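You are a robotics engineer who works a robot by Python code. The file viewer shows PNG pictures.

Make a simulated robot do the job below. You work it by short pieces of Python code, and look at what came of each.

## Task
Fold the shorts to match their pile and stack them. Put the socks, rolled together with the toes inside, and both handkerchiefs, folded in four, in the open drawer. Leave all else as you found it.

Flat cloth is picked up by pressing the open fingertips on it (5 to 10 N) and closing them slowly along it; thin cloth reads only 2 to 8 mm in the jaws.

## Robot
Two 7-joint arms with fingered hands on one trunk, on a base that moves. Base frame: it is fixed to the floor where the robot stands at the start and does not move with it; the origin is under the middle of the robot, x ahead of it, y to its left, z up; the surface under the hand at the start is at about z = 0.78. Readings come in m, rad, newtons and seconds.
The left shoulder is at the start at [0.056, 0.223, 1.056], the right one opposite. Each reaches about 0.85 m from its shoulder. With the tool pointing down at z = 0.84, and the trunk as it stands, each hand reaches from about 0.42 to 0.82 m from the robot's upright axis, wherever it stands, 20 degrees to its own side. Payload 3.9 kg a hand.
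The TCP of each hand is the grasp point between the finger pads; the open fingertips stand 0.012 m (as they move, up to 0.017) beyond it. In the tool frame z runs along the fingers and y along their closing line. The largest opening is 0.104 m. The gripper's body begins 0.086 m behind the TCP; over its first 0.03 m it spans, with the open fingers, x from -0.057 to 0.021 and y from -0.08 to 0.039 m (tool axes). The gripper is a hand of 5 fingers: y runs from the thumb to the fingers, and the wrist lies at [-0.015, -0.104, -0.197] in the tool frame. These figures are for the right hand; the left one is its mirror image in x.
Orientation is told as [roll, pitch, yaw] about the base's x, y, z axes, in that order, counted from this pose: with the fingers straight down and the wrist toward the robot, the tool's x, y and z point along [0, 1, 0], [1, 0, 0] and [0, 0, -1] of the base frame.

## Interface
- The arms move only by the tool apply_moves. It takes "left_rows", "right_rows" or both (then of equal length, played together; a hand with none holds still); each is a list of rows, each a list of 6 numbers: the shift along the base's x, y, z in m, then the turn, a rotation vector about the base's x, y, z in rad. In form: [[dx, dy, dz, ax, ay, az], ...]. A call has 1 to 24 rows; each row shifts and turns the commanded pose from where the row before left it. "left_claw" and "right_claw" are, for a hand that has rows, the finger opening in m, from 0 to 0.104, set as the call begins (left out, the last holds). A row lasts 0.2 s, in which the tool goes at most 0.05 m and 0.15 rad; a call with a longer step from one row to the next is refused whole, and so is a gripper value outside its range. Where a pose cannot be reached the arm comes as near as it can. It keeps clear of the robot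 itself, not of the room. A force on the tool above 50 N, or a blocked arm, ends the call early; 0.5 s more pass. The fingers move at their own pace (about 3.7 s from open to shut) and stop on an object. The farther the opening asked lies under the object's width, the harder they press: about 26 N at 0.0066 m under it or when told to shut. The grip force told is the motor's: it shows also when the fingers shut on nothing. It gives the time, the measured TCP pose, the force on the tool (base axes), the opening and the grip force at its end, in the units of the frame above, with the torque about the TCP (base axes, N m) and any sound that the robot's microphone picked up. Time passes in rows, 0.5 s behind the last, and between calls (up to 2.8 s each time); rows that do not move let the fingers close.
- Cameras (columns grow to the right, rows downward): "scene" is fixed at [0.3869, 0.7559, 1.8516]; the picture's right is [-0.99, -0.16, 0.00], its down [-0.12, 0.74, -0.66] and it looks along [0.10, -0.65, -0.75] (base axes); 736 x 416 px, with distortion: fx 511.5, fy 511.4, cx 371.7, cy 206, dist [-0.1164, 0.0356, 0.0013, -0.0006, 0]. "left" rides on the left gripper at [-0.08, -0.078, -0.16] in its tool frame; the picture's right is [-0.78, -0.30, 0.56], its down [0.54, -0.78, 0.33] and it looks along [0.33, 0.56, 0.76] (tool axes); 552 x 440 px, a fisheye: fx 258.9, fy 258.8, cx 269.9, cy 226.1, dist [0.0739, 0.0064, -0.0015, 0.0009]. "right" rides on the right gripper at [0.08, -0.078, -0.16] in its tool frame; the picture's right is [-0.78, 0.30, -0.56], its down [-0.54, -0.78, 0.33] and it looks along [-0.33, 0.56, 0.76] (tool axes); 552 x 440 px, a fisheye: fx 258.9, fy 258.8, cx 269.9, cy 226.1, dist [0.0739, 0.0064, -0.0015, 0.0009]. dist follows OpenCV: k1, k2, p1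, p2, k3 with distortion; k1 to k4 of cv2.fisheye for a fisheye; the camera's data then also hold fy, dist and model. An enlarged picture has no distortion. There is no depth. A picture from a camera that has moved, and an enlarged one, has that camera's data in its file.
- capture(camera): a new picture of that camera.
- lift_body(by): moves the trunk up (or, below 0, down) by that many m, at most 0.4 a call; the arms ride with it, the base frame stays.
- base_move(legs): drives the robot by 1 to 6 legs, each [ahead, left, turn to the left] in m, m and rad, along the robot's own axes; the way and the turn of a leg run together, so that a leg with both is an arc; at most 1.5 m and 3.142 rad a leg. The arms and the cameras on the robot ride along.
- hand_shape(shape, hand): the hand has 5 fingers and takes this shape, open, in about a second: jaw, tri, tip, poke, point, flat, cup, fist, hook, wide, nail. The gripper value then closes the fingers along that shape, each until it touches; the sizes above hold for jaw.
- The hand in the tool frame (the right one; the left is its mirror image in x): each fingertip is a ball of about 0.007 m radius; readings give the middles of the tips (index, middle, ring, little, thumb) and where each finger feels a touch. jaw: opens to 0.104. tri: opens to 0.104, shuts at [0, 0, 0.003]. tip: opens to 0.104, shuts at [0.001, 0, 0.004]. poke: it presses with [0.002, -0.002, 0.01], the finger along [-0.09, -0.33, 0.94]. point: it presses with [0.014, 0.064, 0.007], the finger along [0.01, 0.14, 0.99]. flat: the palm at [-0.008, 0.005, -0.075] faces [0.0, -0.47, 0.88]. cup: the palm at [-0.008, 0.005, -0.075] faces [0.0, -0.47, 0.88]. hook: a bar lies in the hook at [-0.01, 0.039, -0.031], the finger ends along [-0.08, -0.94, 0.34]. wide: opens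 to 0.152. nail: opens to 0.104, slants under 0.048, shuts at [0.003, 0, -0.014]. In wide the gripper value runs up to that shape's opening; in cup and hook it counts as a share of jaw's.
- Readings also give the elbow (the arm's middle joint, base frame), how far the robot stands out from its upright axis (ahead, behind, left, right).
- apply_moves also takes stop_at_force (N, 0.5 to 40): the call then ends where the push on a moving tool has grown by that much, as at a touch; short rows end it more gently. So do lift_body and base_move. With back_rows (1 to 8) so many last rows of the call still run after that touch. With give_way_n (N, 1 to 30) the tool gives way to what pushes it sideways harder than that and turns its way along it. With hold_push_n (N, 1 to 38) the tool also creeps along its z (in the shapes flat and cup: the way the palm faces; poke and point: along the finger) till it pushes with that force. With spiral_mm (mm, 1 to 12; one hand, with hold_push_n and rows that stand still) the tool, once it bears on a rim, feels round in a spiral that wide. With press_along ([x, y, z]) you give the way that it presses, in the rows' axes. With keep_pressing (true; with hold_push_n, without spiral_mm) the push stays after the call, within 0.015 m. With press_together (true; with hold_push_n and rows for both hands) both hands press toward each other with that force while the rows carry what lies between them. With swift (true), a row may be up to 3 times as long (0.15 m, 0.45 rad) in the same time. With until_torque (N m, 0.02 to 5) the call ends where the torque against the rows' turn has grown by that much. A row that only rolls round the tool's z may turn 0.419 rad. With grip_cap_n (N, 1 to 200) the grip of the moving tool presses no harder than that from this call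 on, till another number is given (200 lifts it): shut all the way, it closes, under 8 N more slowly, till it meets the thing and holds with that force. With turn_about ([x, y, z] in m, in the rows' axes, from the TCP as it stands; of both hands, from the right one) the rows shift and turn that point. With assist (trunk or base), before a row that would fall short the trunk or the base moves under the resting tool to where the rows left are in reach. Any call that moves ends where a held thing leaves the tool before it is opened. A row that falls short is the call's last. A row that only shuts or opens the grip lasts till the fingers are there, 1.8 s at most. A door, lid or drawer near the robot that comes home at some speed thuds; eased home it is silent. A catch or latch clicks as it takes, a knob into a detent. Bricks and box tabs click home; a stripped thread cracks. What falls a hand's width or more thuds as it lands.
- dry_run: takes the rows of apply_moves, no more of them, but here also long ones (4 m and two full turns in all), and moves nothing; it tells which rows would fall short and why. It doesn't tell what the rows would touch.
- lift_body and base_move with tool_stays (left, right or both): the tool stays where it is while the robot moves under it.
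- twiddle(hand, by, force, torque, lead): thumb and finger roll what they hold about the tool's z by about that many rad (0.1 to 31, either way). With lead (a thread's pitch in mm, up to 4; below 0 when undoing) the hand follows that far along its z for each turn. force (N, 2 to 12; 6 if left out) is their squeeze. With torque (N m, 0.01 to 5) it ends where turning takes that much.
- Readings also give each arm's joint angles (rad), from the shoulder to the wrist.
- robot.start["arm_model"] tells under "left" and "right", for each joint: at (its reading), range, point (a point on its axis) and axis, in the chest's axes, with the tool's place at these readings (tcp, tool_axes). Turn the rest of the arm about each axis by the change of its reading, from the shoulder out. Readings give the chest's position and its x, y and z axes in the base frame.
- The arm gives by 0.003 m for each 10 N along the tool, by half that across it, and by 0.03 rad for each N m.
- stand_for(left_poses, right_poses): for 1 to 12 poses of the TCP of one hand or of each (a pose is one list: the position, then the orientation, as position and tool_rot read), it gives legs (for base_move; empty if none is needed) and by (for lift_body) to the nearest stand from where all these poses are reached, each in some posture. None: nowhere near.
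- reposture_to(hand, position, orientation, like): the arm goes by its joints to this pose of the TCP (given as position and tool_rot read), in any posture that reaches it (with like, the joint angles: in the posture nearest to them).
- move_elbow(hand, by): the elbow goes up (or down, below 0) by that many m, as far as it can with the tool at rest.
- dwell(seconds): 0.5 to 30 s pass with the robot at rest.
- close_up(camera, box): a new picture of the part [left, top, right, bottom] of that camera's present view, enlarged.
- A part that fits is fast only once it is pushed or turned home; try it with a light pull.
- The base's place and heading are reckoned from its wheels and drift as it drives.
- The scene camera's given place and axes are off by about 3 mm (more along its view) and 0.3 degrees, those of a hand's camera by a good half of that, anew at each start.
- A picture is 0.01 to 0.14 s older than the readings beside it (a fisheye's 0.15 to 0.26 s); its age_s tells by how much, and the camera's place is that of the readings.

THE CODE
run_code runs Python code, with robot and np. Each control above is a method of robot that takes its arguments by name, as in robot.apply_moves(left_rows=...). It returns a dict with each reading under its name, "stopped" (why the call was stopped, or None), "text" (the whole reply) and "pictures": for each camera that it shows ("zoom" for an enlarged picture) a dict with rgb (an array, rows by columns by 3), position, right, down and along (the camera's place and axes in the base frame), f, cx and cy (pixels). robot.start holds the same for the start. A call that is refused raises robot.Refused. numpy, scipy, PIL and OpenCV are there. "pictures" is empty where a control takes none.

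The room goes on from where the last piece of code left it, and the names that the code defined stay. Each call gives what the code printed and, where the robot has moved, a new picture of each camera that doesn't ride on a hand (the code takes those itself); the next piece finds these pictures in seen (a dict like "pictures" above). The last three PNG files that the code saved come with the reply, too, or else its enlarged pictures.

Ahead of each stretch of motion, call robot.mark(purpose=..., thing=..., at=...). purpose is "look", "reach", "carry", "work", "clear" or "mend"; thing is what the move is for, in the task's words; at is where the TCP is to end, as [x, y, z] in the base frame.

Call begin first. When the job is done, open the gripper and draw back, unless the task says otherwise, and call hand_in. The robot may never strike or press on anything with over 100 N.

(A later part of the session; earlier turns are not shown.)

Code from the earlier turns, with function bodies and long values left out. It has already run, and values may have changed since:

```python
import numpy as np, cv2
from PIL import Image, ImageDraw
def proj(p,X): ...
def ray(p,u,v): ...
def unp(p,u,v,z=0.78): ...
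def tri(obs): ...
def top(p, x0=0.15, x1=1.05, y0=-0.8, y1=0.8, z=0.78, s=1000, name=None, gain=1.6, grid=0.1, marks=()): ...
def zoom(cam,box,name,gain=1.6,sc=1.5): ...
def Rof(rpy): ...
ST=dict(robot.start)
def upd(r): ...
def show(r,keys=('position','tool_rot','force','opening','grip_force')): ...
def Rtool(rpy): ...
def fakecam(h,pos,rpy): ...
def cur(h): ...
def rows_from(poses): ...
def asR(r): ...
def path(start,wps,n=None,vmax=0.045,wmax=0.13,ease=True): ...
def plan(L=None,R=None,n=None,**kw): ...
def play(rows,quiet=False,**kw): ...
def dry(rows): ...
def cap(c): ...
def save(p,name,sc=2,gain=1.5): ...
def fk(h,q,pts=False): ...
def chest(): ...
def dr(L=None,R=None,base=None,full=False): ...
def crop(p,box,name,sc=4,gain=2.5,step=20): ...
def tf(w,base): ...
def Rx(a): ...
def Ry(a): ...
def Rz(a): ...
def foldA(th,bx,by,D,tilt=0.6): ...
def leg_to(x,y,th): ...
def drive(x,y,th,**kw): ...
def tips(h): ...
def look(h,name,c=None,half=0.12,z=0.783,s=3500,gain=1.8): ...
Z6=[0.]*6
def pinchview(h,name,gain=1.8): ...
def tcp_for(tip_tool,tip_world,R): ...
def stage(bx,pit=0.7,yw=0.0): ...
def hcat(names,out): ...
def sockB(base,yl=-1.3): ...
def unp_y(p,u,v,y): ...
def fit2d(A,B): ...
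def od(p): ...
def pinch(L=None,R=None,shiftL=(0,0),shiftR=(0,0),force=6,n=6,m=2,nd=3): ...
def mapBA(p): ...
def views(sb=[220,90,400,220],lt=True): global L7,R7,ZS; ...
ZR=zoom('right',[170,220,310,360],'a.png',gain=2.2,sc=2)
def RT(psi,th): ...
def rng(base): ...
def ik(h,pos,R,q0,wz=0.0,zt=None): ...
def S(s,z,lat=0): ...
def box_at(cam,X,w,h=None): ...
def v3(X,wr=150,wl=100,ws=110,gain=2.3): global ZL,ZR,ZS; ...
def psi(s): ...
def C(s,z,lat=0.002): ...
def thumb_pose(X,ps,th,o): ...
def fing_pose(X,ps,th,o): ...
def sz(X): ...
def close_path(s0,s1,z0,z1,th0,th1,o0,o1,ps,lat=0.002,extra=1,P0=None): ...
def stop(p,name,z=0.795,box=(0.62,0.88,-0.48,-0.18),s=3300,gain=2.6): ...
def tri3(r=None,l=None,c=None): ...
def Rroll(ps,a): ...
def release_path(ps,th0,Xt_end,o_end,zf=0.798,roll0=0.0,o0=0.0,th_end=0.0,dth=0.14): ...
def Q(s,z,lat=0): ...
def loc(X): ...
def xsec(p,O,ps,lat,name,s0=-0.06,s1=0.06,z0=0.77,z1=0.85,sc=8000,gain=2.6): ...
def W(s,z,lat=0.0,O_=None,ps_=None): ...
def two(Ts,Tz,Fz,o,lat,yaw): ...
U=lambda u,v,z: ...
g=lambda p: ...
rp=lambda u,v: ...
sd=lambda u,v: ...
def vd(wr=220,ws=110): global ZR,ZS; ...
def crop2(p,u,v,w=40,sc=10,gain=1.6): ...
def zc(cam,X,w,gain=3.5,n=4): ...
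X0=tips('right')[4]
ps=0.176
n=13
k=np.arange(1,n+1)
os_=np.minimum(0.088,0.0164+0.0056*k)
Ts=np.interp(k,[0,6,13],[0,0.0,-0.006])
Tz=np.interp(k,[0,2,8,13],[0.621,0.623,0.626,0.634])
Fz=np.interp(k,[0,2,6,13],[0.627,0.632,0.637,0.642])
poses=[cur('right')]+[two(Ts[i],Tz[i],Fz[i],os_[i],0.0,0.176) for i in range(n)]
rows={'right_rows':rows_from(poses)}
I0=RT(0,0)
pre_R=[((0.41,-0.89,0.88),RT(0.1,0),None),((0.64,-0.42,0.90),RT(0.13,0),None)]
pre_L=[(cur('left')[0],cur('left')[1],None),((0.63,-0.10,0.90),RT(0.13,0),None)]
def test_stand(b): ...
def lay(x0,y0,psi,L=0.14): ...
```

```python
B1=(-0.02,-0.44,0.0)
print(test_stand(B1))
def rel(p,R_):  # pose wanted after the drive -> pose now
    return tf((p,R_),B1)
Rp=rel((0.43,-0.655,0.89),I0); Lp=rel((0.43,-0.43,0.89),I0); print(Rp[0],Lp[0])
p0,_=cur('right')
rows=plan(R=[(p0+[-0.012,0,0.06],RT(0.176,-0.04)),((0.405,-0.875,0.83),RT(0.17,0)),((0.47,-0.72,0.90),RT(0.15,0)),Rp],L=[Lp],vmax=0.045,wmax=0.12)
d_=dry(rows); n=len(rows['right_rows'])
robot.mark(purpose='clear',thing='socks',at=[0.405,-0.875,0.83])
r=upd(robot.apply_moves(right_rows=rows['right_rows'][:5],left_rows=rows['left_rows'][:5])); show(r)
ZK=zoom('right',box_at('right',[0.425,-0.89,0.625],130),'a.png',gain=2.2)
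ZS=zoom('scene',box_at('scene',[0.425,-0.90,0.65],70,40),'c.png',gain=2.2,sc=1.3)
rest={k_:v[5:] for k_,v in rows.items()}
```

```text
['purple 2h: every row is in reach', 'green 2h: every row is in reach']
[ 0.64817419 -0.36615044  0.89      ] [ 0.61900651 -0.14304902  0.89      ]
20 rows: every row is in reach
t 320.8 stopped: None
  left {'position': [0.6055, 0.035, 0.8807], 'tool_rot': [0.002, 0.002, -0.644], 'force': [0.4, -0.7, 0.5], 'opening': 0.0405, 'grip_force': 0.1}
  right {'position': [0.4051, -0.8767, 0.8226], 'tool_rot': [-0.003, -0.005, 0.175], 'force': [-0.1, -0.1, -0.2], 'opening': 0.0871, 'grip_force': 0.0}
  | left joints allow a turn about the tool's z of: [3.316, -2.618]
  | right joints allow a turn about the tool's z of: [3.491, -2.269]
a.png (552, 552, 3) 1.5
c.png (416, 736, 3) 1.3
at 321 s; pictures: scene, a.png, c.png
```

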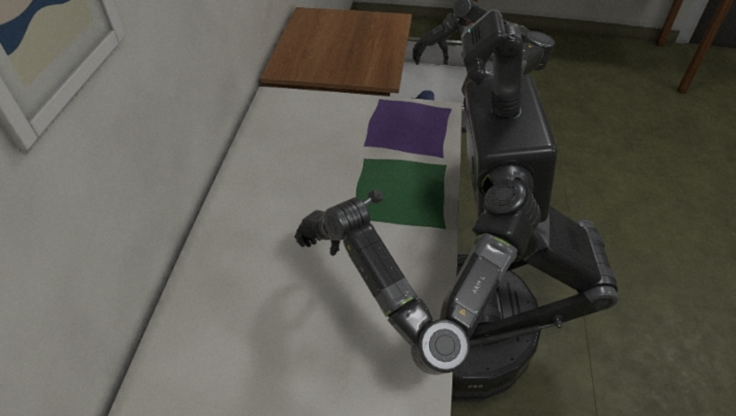

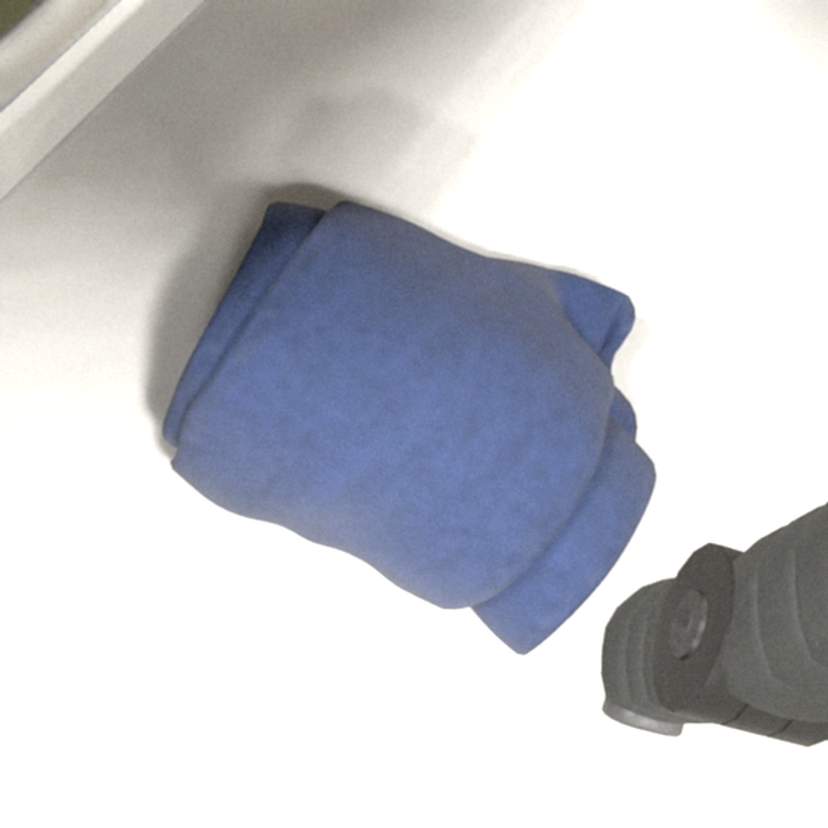

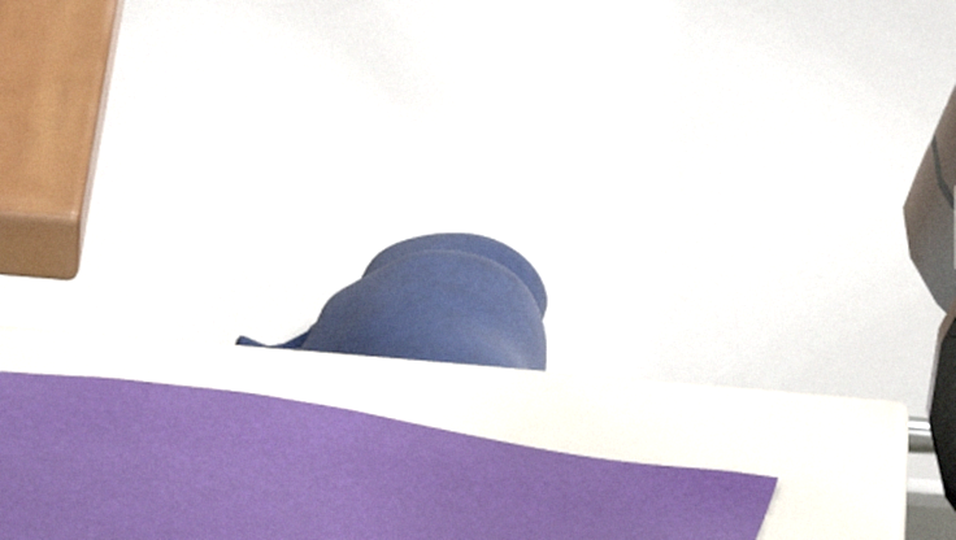

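```python
top(ZK,x0=0.33,x1=0.52,y0=-1.0,y1=-0.80,z=0.625,s=3500,name='t.png',grid=0.02,gain=2.4)
robot.mark(purpose='reach',thing='purple handkerchief',at=[0.43,-0.655,0.89])
play(rest,right_claw=0.034,left_claw=0.034)
r=drive(*B1)
print(ST['right_elbow'],ST['left_elbow'])
pl=cap('left'); pr=cap('right'); psn=cap('scene')
kw=dict(x0=0.26,x1=0.66,y0=-0.74,y1=-0.08,z=0.781,s=1500,grid=0.05,gain=1.5)
top(pl,name='u.png',**kw); top(pr,name='v.png',**kw)
```

```text
t 325.1 stopped: None
  left {'position': [0.621, -0.1413, 0.8887], 'tool_rot': [0.0, -0.003, 0.131], 'force': [0.5, -0.4, 0.4], 'opening': 0.0357, 'grip_force': 0.1}
  right {'position': [0.6483, -0.3657, 0.89], 'tool_rot': [-0.002, -0.003, 0.129], 'force': [0.0, 0.0, -0.1], 'opening': 0.0349, 'grip_force': 0.2}
  | left joints allow a turn about the tool's z of: [4.189, -1.92]
  | right joints allow a turn about the tool's z of: [2.094, -4.014]
t 327.6 stopped: None
  left {'position': [0.4284, -0.4285, 0.889], 'tool_rot': [0.002, -0.004, -0.005], 'force': [0.3, -0.6, 0.4], 'opening': 0.0357, 'grip_force': 0.1}
  right {'position': [0.4261, -0.6545, 0.8901], 'tool_rot': [0.004, 0.002, -0.007], 'force': [0.0, -0.1, -0.2], 'opening': 0.0349, 'grip_force': 0.1}
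  base [-0.0188, -0.435, -0.011]
[0.197, -0.942, 1.05] [0.344, -0.124, 0.993]
at 328 s; pictures: scene, t.png, u.png, v.png
```

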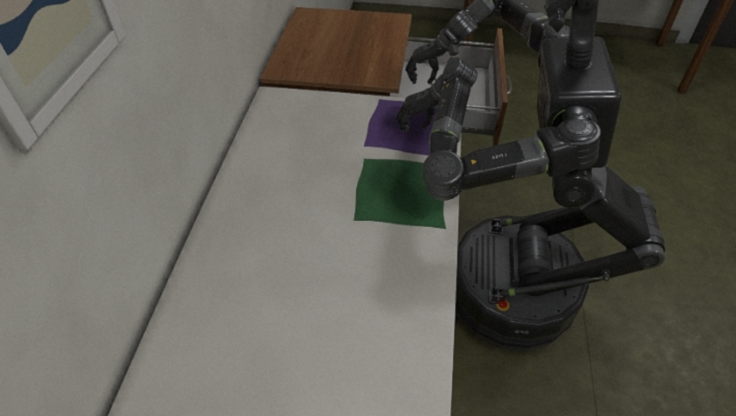

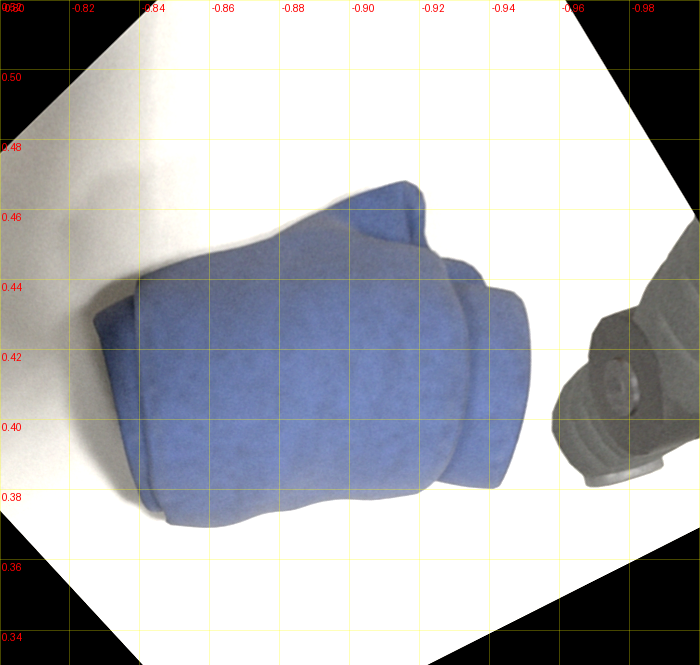

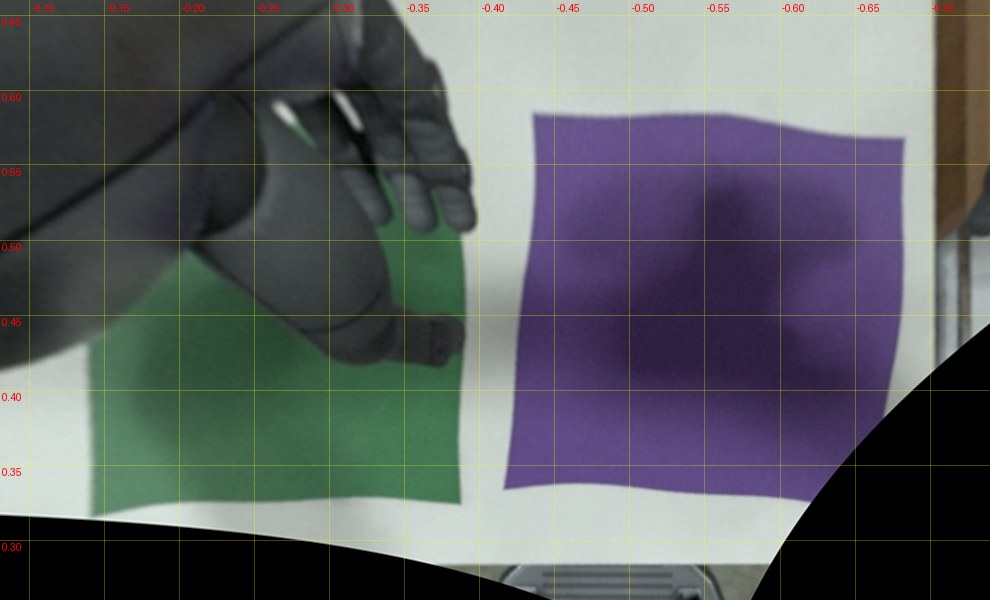

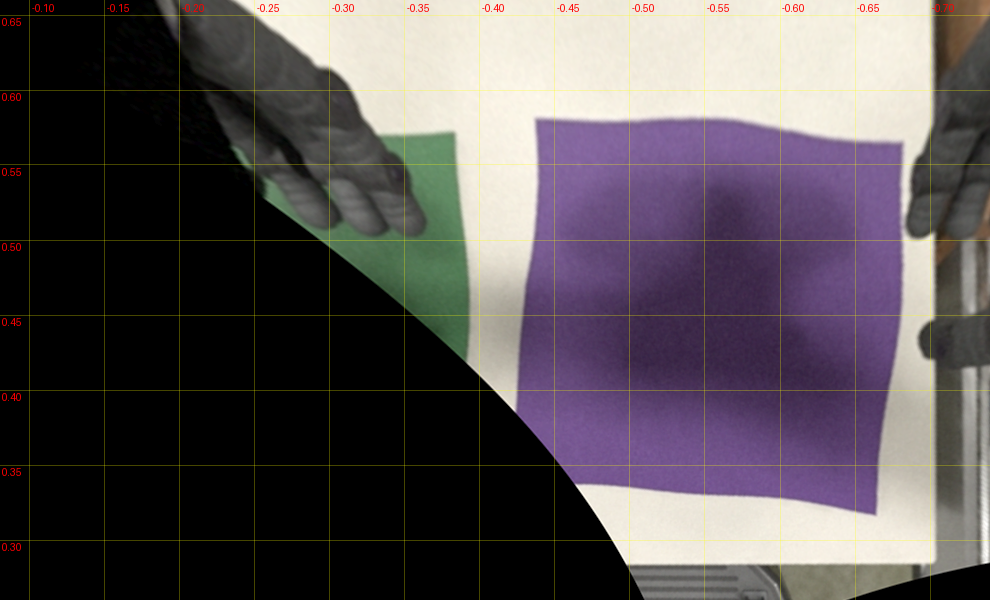

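```python
Rh=RT(-0.07,0)
PL=np.array([0.4585,-0.448,0.797]); PR=np.array([0.4425,-0.660,0.797])
rows=plan(L=[(PL,Rh)],R=[(PR,Rh)],vmax=0.025); d_=dry(rows)
robot.mark(purpose='reach',thing='purple handkerchief',at=[0.4425,-0.660,0.792])
play(rows)
def press_close(hands,force=7,n=8):
    kw={f'{h}_rows':[Z6]*4 for h in hands}; r=upd(robot.apply_moves(**kw,hold_push_n=force)); show(r)
    kw={f'{h}_rows':[Z6]*n for h in hands}; kw.update({f'{h}_claw':0.0 for h in hands}); r=upd(robot.apply_moves(**kw,hold_push_n=force)); show(r)
press_close(['left','right'])
print(tips('left').round(3),tips('right').round(3))
pl=cap('left'); pr=cap('right')
kw=dict(x0=0.28,x1=0.62,y0=-0.74,y1=-0.36,z=0.781,s=2200,grid=0.05,gain=1.8)
top(pl,name='u.png',**kw); top(pr,name='v.png',**kw); hcat(['u.png','v.png'],'a.png')
ZS=zoom('scene',box_at('scene',[0.45,-0.55,0.79],130,74),'c.png',gain=2.2,sc=1.5)
```

```text
5 rows: every row is in reach
t 329.7 stopped: None
  left {'position': [0.459, -0.4485, 0.7976], 'tool_rot': [-0.002, 0.002, -0.066], 'force': [0.3, -0.5, 0.4], 'opening': 0.0357, 'grip_force': 0.1}
  right {'position': [0.4427, -0.6595, 0.7967], 'tool_rot': [0.002, 0.0, -0.063], 'force': [0.1, 0.0, -0.3], 'opening': 0.0349, 'grip_force': 0.1}
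  | left joints allow a turn about the tool's z of: [4.014, -1.745]
  | right joints allow a turn about the tool's z of: [1.745, -4.014]
t 331.0 stopped: None
  left {'position': [0.4591, -0.4482, 0.7922], 'tool_rot': [-0.005, 0.0, -0.066], 'force': [-0.5, -0.4, 10.7], 'opening': 0.0351, 'grip_force': 6.5}
  right {'position': [0.4422, -0.6592, 0.7919], 'tool_rot': [0.002, 0.0, -0.072], 'force': [-0.5, -0.8, 8.7], 'opening': 0.0357, 'grip_force': 0.0}
  | left joints allow a turn about the tool's z of: [4.014, -1.745]
  | right joints allow a turn about the tool's z of: [1.745, -4.014]
t 332.8 stopped: stopped in row 1 (left hand): the held thing left the tool; the commanded pose is now the measured one
  left {'position': [0.4611, -0.4484, 0.7924], 'tool_rot': [-0.007, -0.009, -0.066], 'force': [1.2, -0.7, 5.3], 'opening': 0.0, 'grip_force': 0.0}
  right {'position': [0.4435, -0.6582, 0.7932], 'tool_rot': [0.003, 0.002, -0.072], 'force': [-0.1, 0.1, 3.5], 'opening': 0.0, 'grip_force': 0.1}
  | left joints allow a turn about the tool's z of: [4.014, -1.745]
  | right joints allow a turn about the tool's z of: [1.745, -4.014]
  | stopped in row 1 (left hand): the held thing left the tool; the commanded pose is now the measured one
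[[ 0.47  -0.455  0.788]
 [ 0.467 -0.438  0.788]
 [ 0.466 -0.422  0.792]
 [ 0.468 -0.406  0.804]
 [ 0.456 -0.448  0.789]] [[ 0.45  -0.652  0.788]
 [ 0.447 -0.669  0.788]
 [ 0.44  -0.686  0.792]
 [ 0.443 -0.702  0.805]
 [ 0.434 -0.659  0.79 ]]
c.png (416, 736, 3) 1.5
at 334 s; pictures: scene, v.png, a.png, c.png
```

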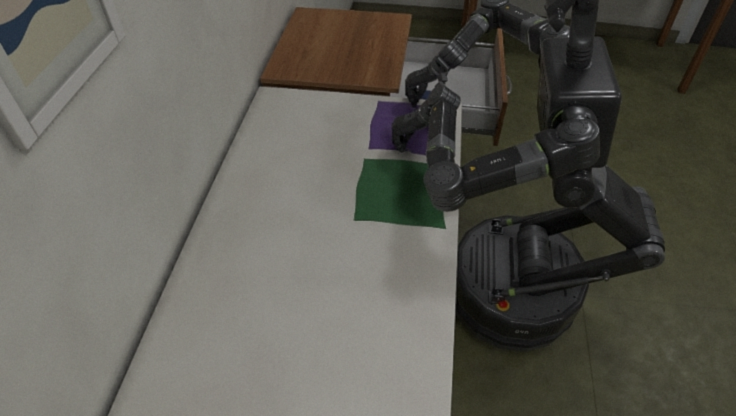

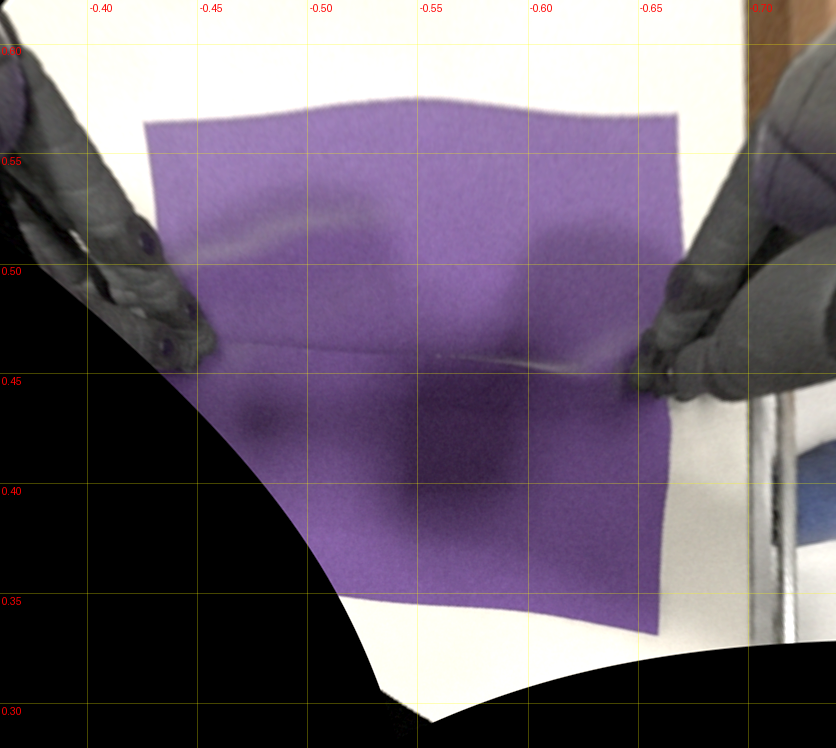

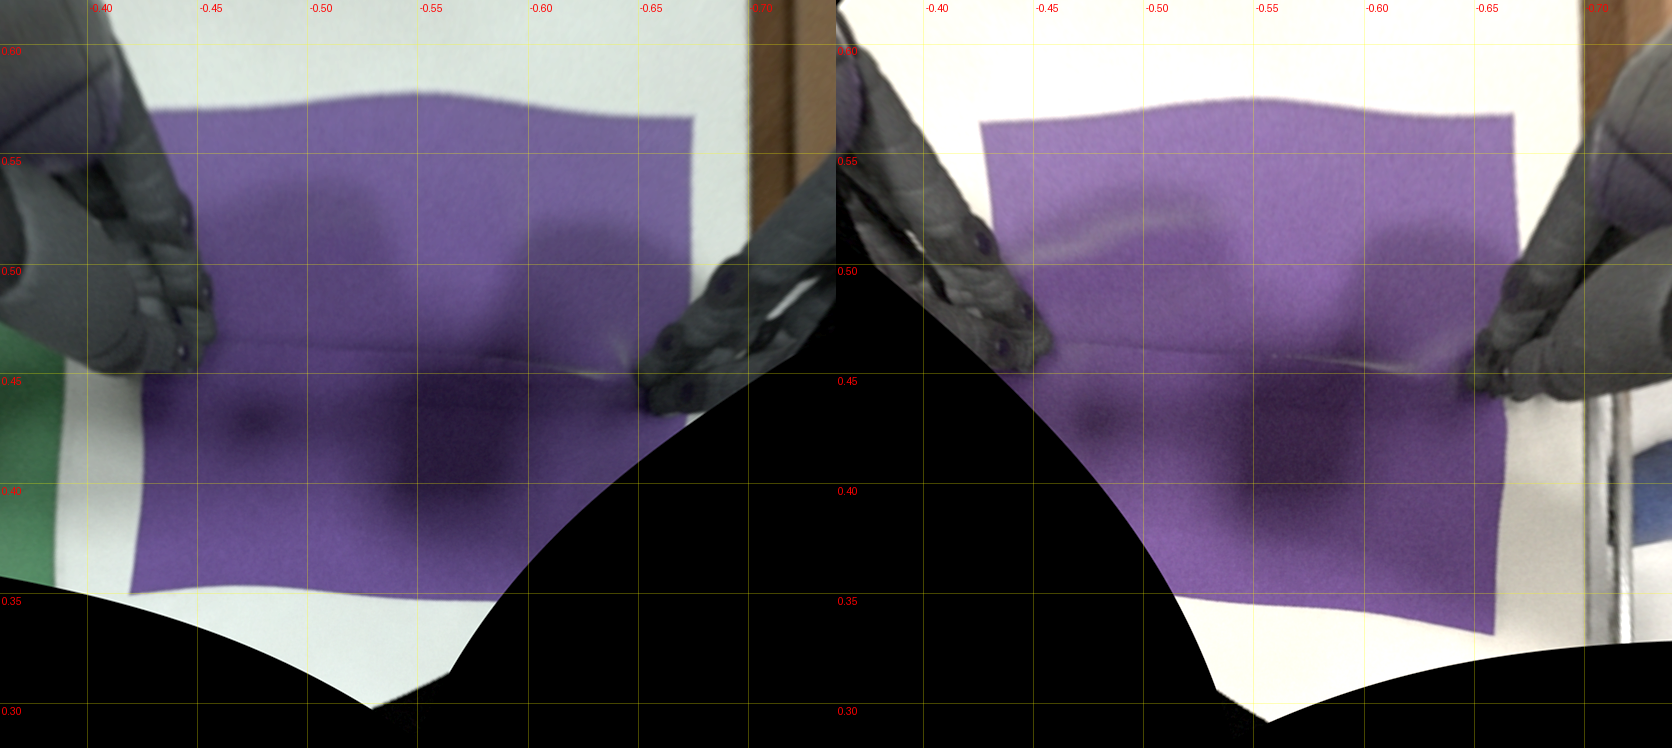

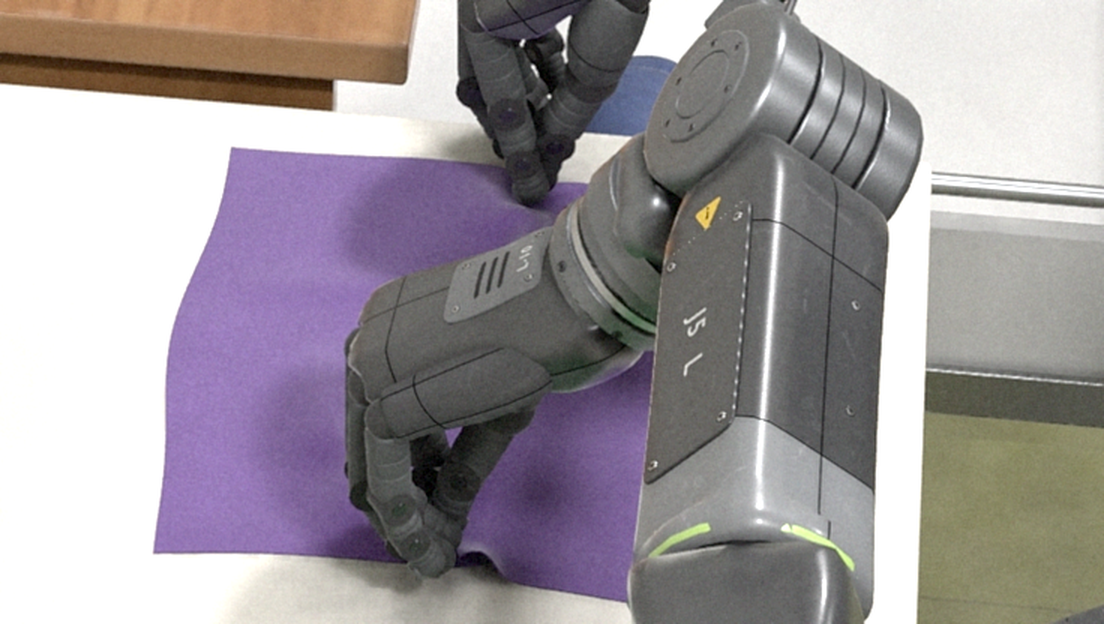

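```python
a=zc('left',cur('left')[0],70,gain=3.2,n=2); b=zc('right',cur('right')[0],70,gain=2.6,n=2)
Image.fromarray(np.hstack([a,b])).resize((1700,850),Image.LANCZOS).save('a.png')
a=zc('right',cur('left')[0],50,gain=2.6,n=2); b=zc('left',cur('right')[0],50,gain=3.2,n=2)
Image.fromarray(np.hstack([a,b])).resize((1700,850),Image.LANCZOS).save('u.png')
ZS=zoom('scene',box_at('scene',[0.45,-0.44,0.79],50,28),'c.png',gain=3,sc=1.5)
print(ST.get('left_touch'),ST.get('right_touch'))
```

```text
c.png (416, 736, 3) 1.5
None [None, None, None, None, [0.0032, -0.0157, 0.0128]]
at 334 s; pictures: a.png, u.png, c.png
```

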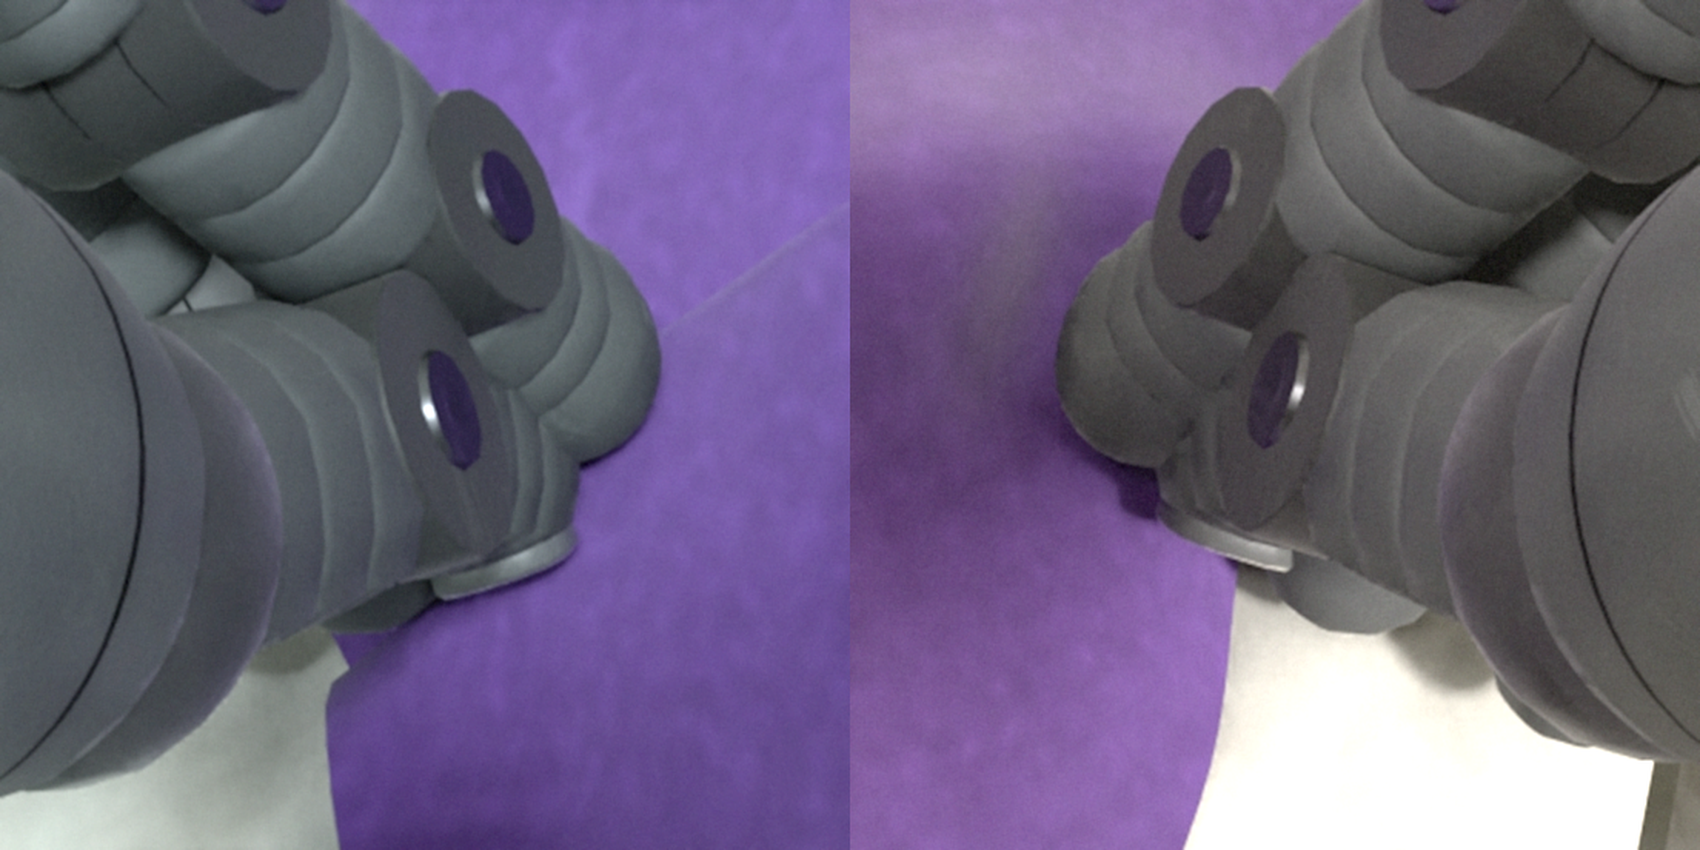

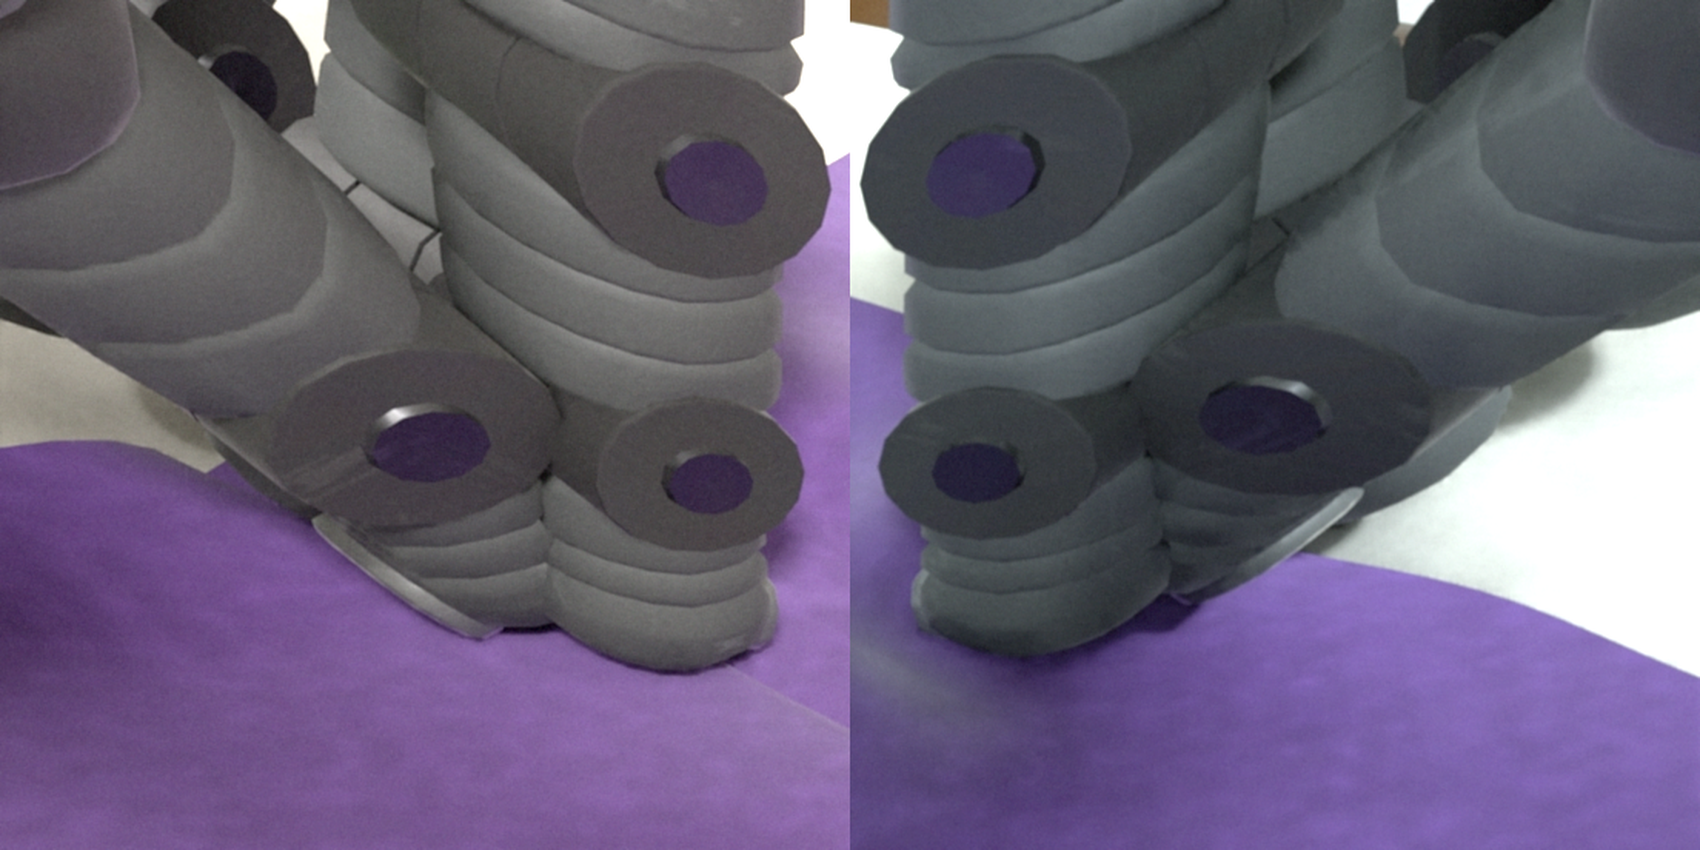

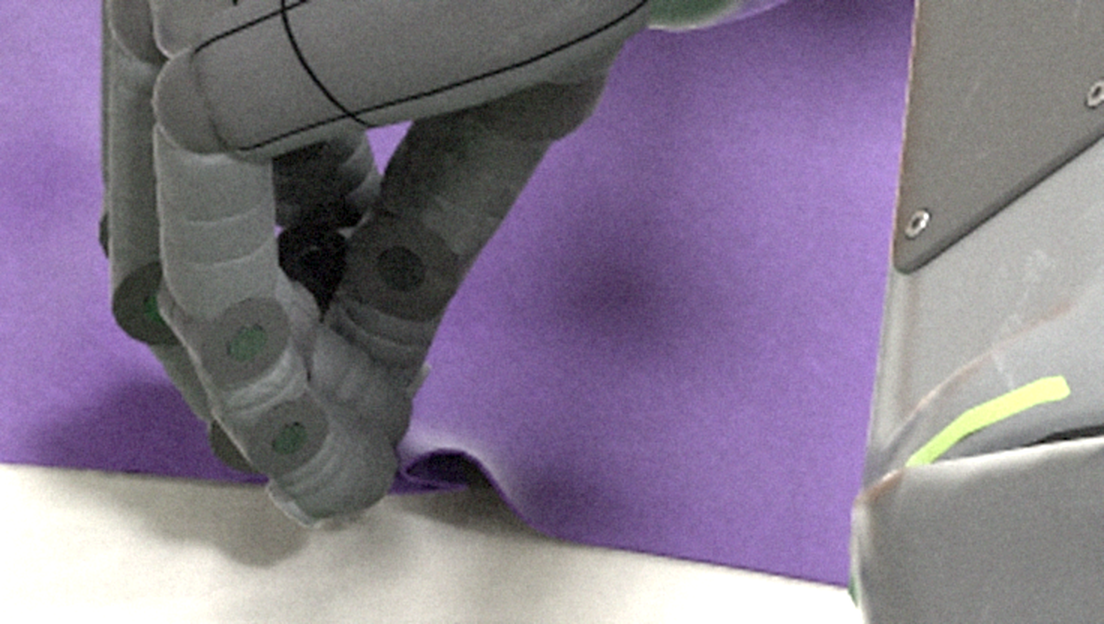

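```python
robot.mark(purpose='mend',thing='purple handkerchief',at=[0.4435,-0.658,0.802])
rw=[[0,0,0.0,0,0,0],[0,0,0.001,0,0,0],[0,0,0.003,0,0,0],[0,0,0.003,0,0,0],[0,0,0.003,0,0,0]]+[Z6]*6
r=upd(robot.apply_moves(left_rows=rw,right_rows=rw,left_claw=0.066,right_claw=0.066)); show(r)
print(tips('left').round(3),tips('right').round(3))
def two_top(x0=0.28,x1=0.62,y0=-0.74,y1=-0.36,z=0.781):
    global pl,pr
    pl=cap('left'); pr=cap('right'); kw=dict(x0=x0,x1=x1,y0=y0,y1=y1,z=z,s=2200,grid=0.05,gain=2.0)
    top(pl,name='u.png',marks=tips('left'),**kw); top(pr,name='v.png',marks=tips('right'),**kw); hcat(['u.png','v.png'],'a.png')
two_top()
ZS=zoom('scene',box_at('scene',[0.46,-0.53,0.79],110,62),'c.png',gain=2.6,sc=1.5)
```

```text
t 337.2 stopped: None
  left {'position': [0.4602, -0.4481, 0.8002], 'tool_rot': [-0.005, -0.005, -0.066], 'force': [0.6, -0.4, 0.5], 'opening': 0.0659, 'grip_force': 0.1}
  right {'position': [0.4426, -0.6592, 0.8019], 'tool_rot': [0.002, 0.0, -0.072], 'force': [-0.4, 0.0, -0.3], 'opening': 0.0668, 'grip_force': 0.1}
  | left joints allow a turn about the tool's z of: [4.014, -1.745]
  | right joints allow a turn about the tool's z of: [1.745, -4.014]
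[[ 0.5   -0.457  0.797]
 [ 0.501 -0.44   0.796]
 [ 0.502 -0.424  0.799]
 [ 0.504 -0.408  0.812]
 [ 0.419 -0.446  0.797]] [[ 0.483 -0.656  0.798]
 [ 0.481 -0.673  0.798]
 [ 0.482 -0.689  0.802]
 [ 0.481 -0.704  0.814]
 [ 0.401 -0.656  0.799]]
c.png (416, 736, 3) 1.5
at 337 s; pictures: scene, v.png, a.png, c.png
```

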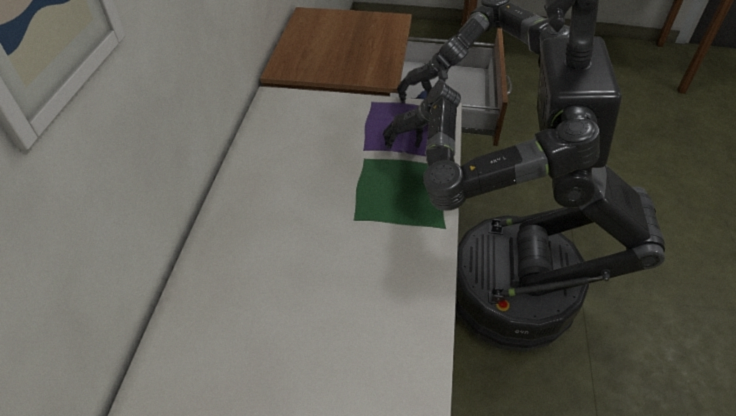

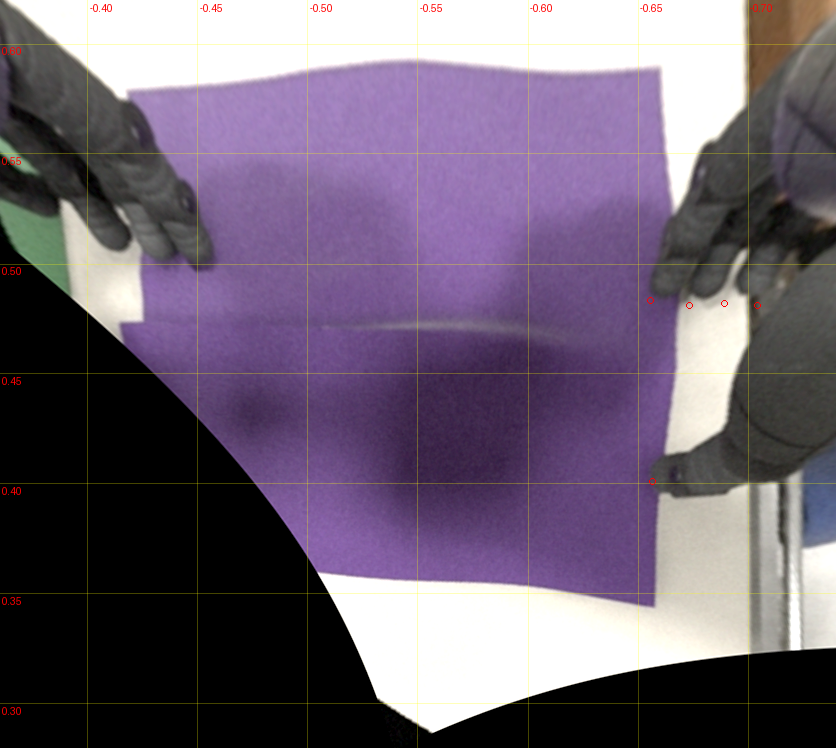

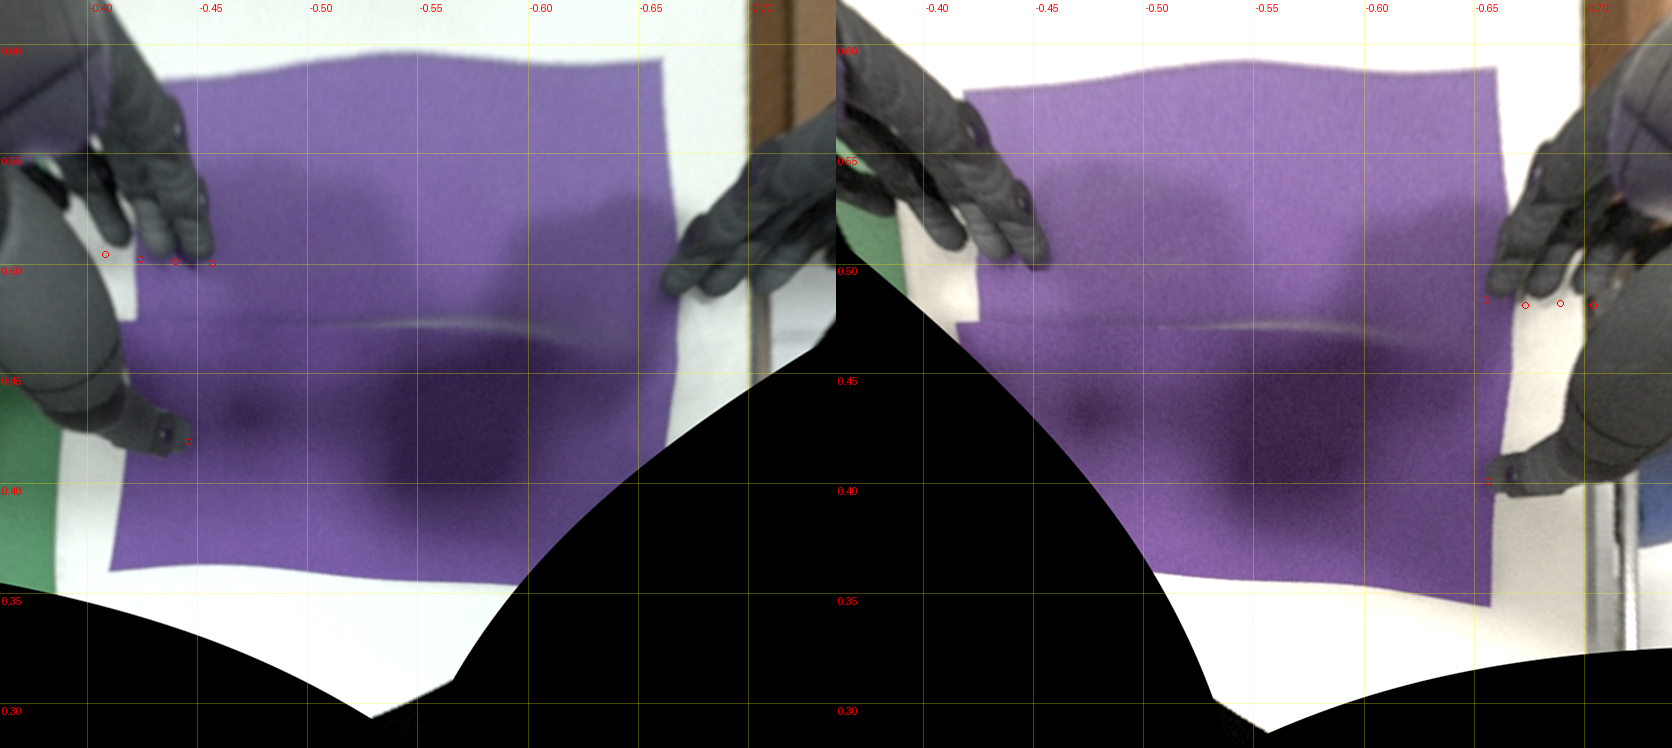

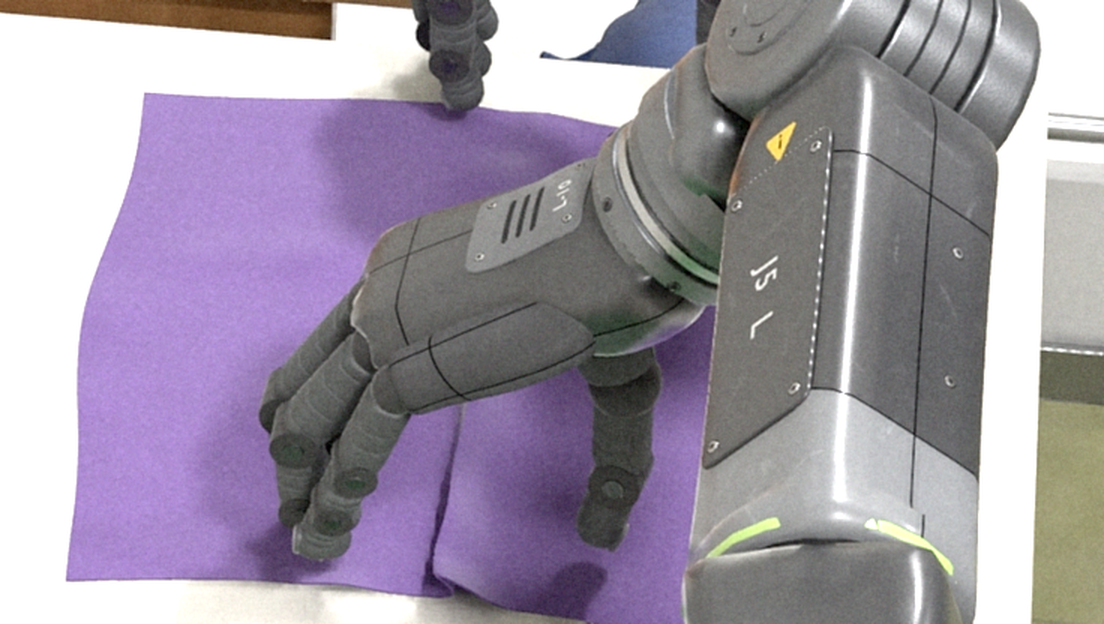

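```python
RR=Rz(0.12)*Rx(0.05)*Ry(-0.015); RL=Rz(-0.12)*Rx(-0.05)*Ry(-0.015)
PL=np.array([0.4725,-0.452,0.799]); PR=np.array([0.468,-0.636,0.799])
rows=plan(L=[(PL+[-0.005,0,0.004],RL),(PL,RL)],R=[(PR+[-0.008,-0.005,0.004],RR),(PR,RR)],n=4); d_=dry(rows)
if 'every row' in d_:
    robot.mark(purpose='mend',thing='purple handkerchief',at=[0.468,-0.636,0.792])
    play(rows,left_claw=0.040,right_claw=0.064)
    r=upd(robot.apply_moves(left_rows=[Z6]*4,right_rows=[Z6]*4,hold_push_n=6)); show(r); print(tips('left').round(4),tips('right').round(4))
    r=upd(robot.apply_moves(left_rows=[Z6]*4,hold_push_n=6,left_claw=0.067)); show(r); print(tips('left').round(4),tips('right').round(4))
    two_top()
    ZS=zoom('scene',box_at('scene',[0.46,-0.53,0.79],110,62),'c.png',gain=2.6,sc=1.5)
```

```text
4 rows: every row is in reach
t 338.5 stopped: None
  left {'position': [0.4726, -0.4525, 0.7987], 'tool_rot': [-0.051, -0.014, -0.115], 'force': [0.2, -0.5, 0.7], 'opening': 0.0399, 'grip_force': 0.0}
  right {'position': [0.4683, -0.6358, 0.7989], 'tool_rot': [0.054, -0.012, 0.119], 'force': [-0.3, -0.4, -0.3], 'opening': 0.0649, 'grip_force': 0.1}
  | left joints allow a turn about the tool's z of: [3.84, -1.92]
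  | right joints allow a turn about the tool's z of: [1.92, -3.665]
t 339.9 stopped: None
  left {'position': [0.4723, -0.4529, 0.7921], 'tool_rot': [-0.052, -0.014, -0.115], 'force': [0.8, -0.5, 5.4], 'opening': 0.0414, 'grip_force': 0.0}
  right {'position': [0.4684, -0.6346, 0.7922], 'tool_rot': [0.054, -0.012, 0.117], 'force': [0.1, -1.0, 6.6], 'opening': 0.0647, 'grip_force': 0.1}
  | left joints allow a turn about the tool's z of: [3.84, -1.92]
  | right joints allow a turn about the tool's z of: [1.92, -3.665]
[[ 0.4984 -0.4624  0.7891]
 [ 0.5005 -0.4455  0.7888]
 [ 0.5036 -0.4294  0.79  ]
 [ 0.507  -0.413   0.8021]
 [ 0.4462 -0.4499  0.7895]] [[ 0.507  -0.6241  0.7888]
 [ 0.5085 -0.6409  0.7878]
 [ 0.5116 -0.6573  0.7916]
 [ 0.5146 -0.6725  0.8034]
 [ 0.4285 -0.6404  0.7887]]
t 341.6 stopped: None
  left {'position': [0.4729, -0.4529, 0.7922], 'tool_rot': [-0.051, -0.016, -0.115], 'force': [1.2, -1.0, 5.2], 'opening': 0.0687, 'grip_force': 0.0}
  right {'position': [0.4684, -0.6346, 0.7921], 'tool_rot': [0.054, -0.016, 0.117], 'force': [-0.1, -0.5, 5.8], 'opening': 0.063, 'grip_force': 0.1}
  | left joints allow a turn about the tool's z of: [3.84, -1.92]
[[ 0.5131 -0.4639  0.7893]
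 [ 0.5144 -0.4465  0.7882]
 [ 0.5157 -0.4312  0.7919]
 [ 0.519  -0.4154  0.8036]
 [ 0.4305 -0.4486  0.7888]] [[ 0.507  -0.6241  0.7888]
 [ 0.5085 -0.6409  0.7878]
 [ 0.5116 -0.6573  0.7917]
 [ 0.5146 -0.6725  0.8035]
 [ 0.4287 -0.6377  0.7887]]
c.png (416, 736, 3) 1.5
at 342 s; pictures: scene, v.png, a.png, c.png
```

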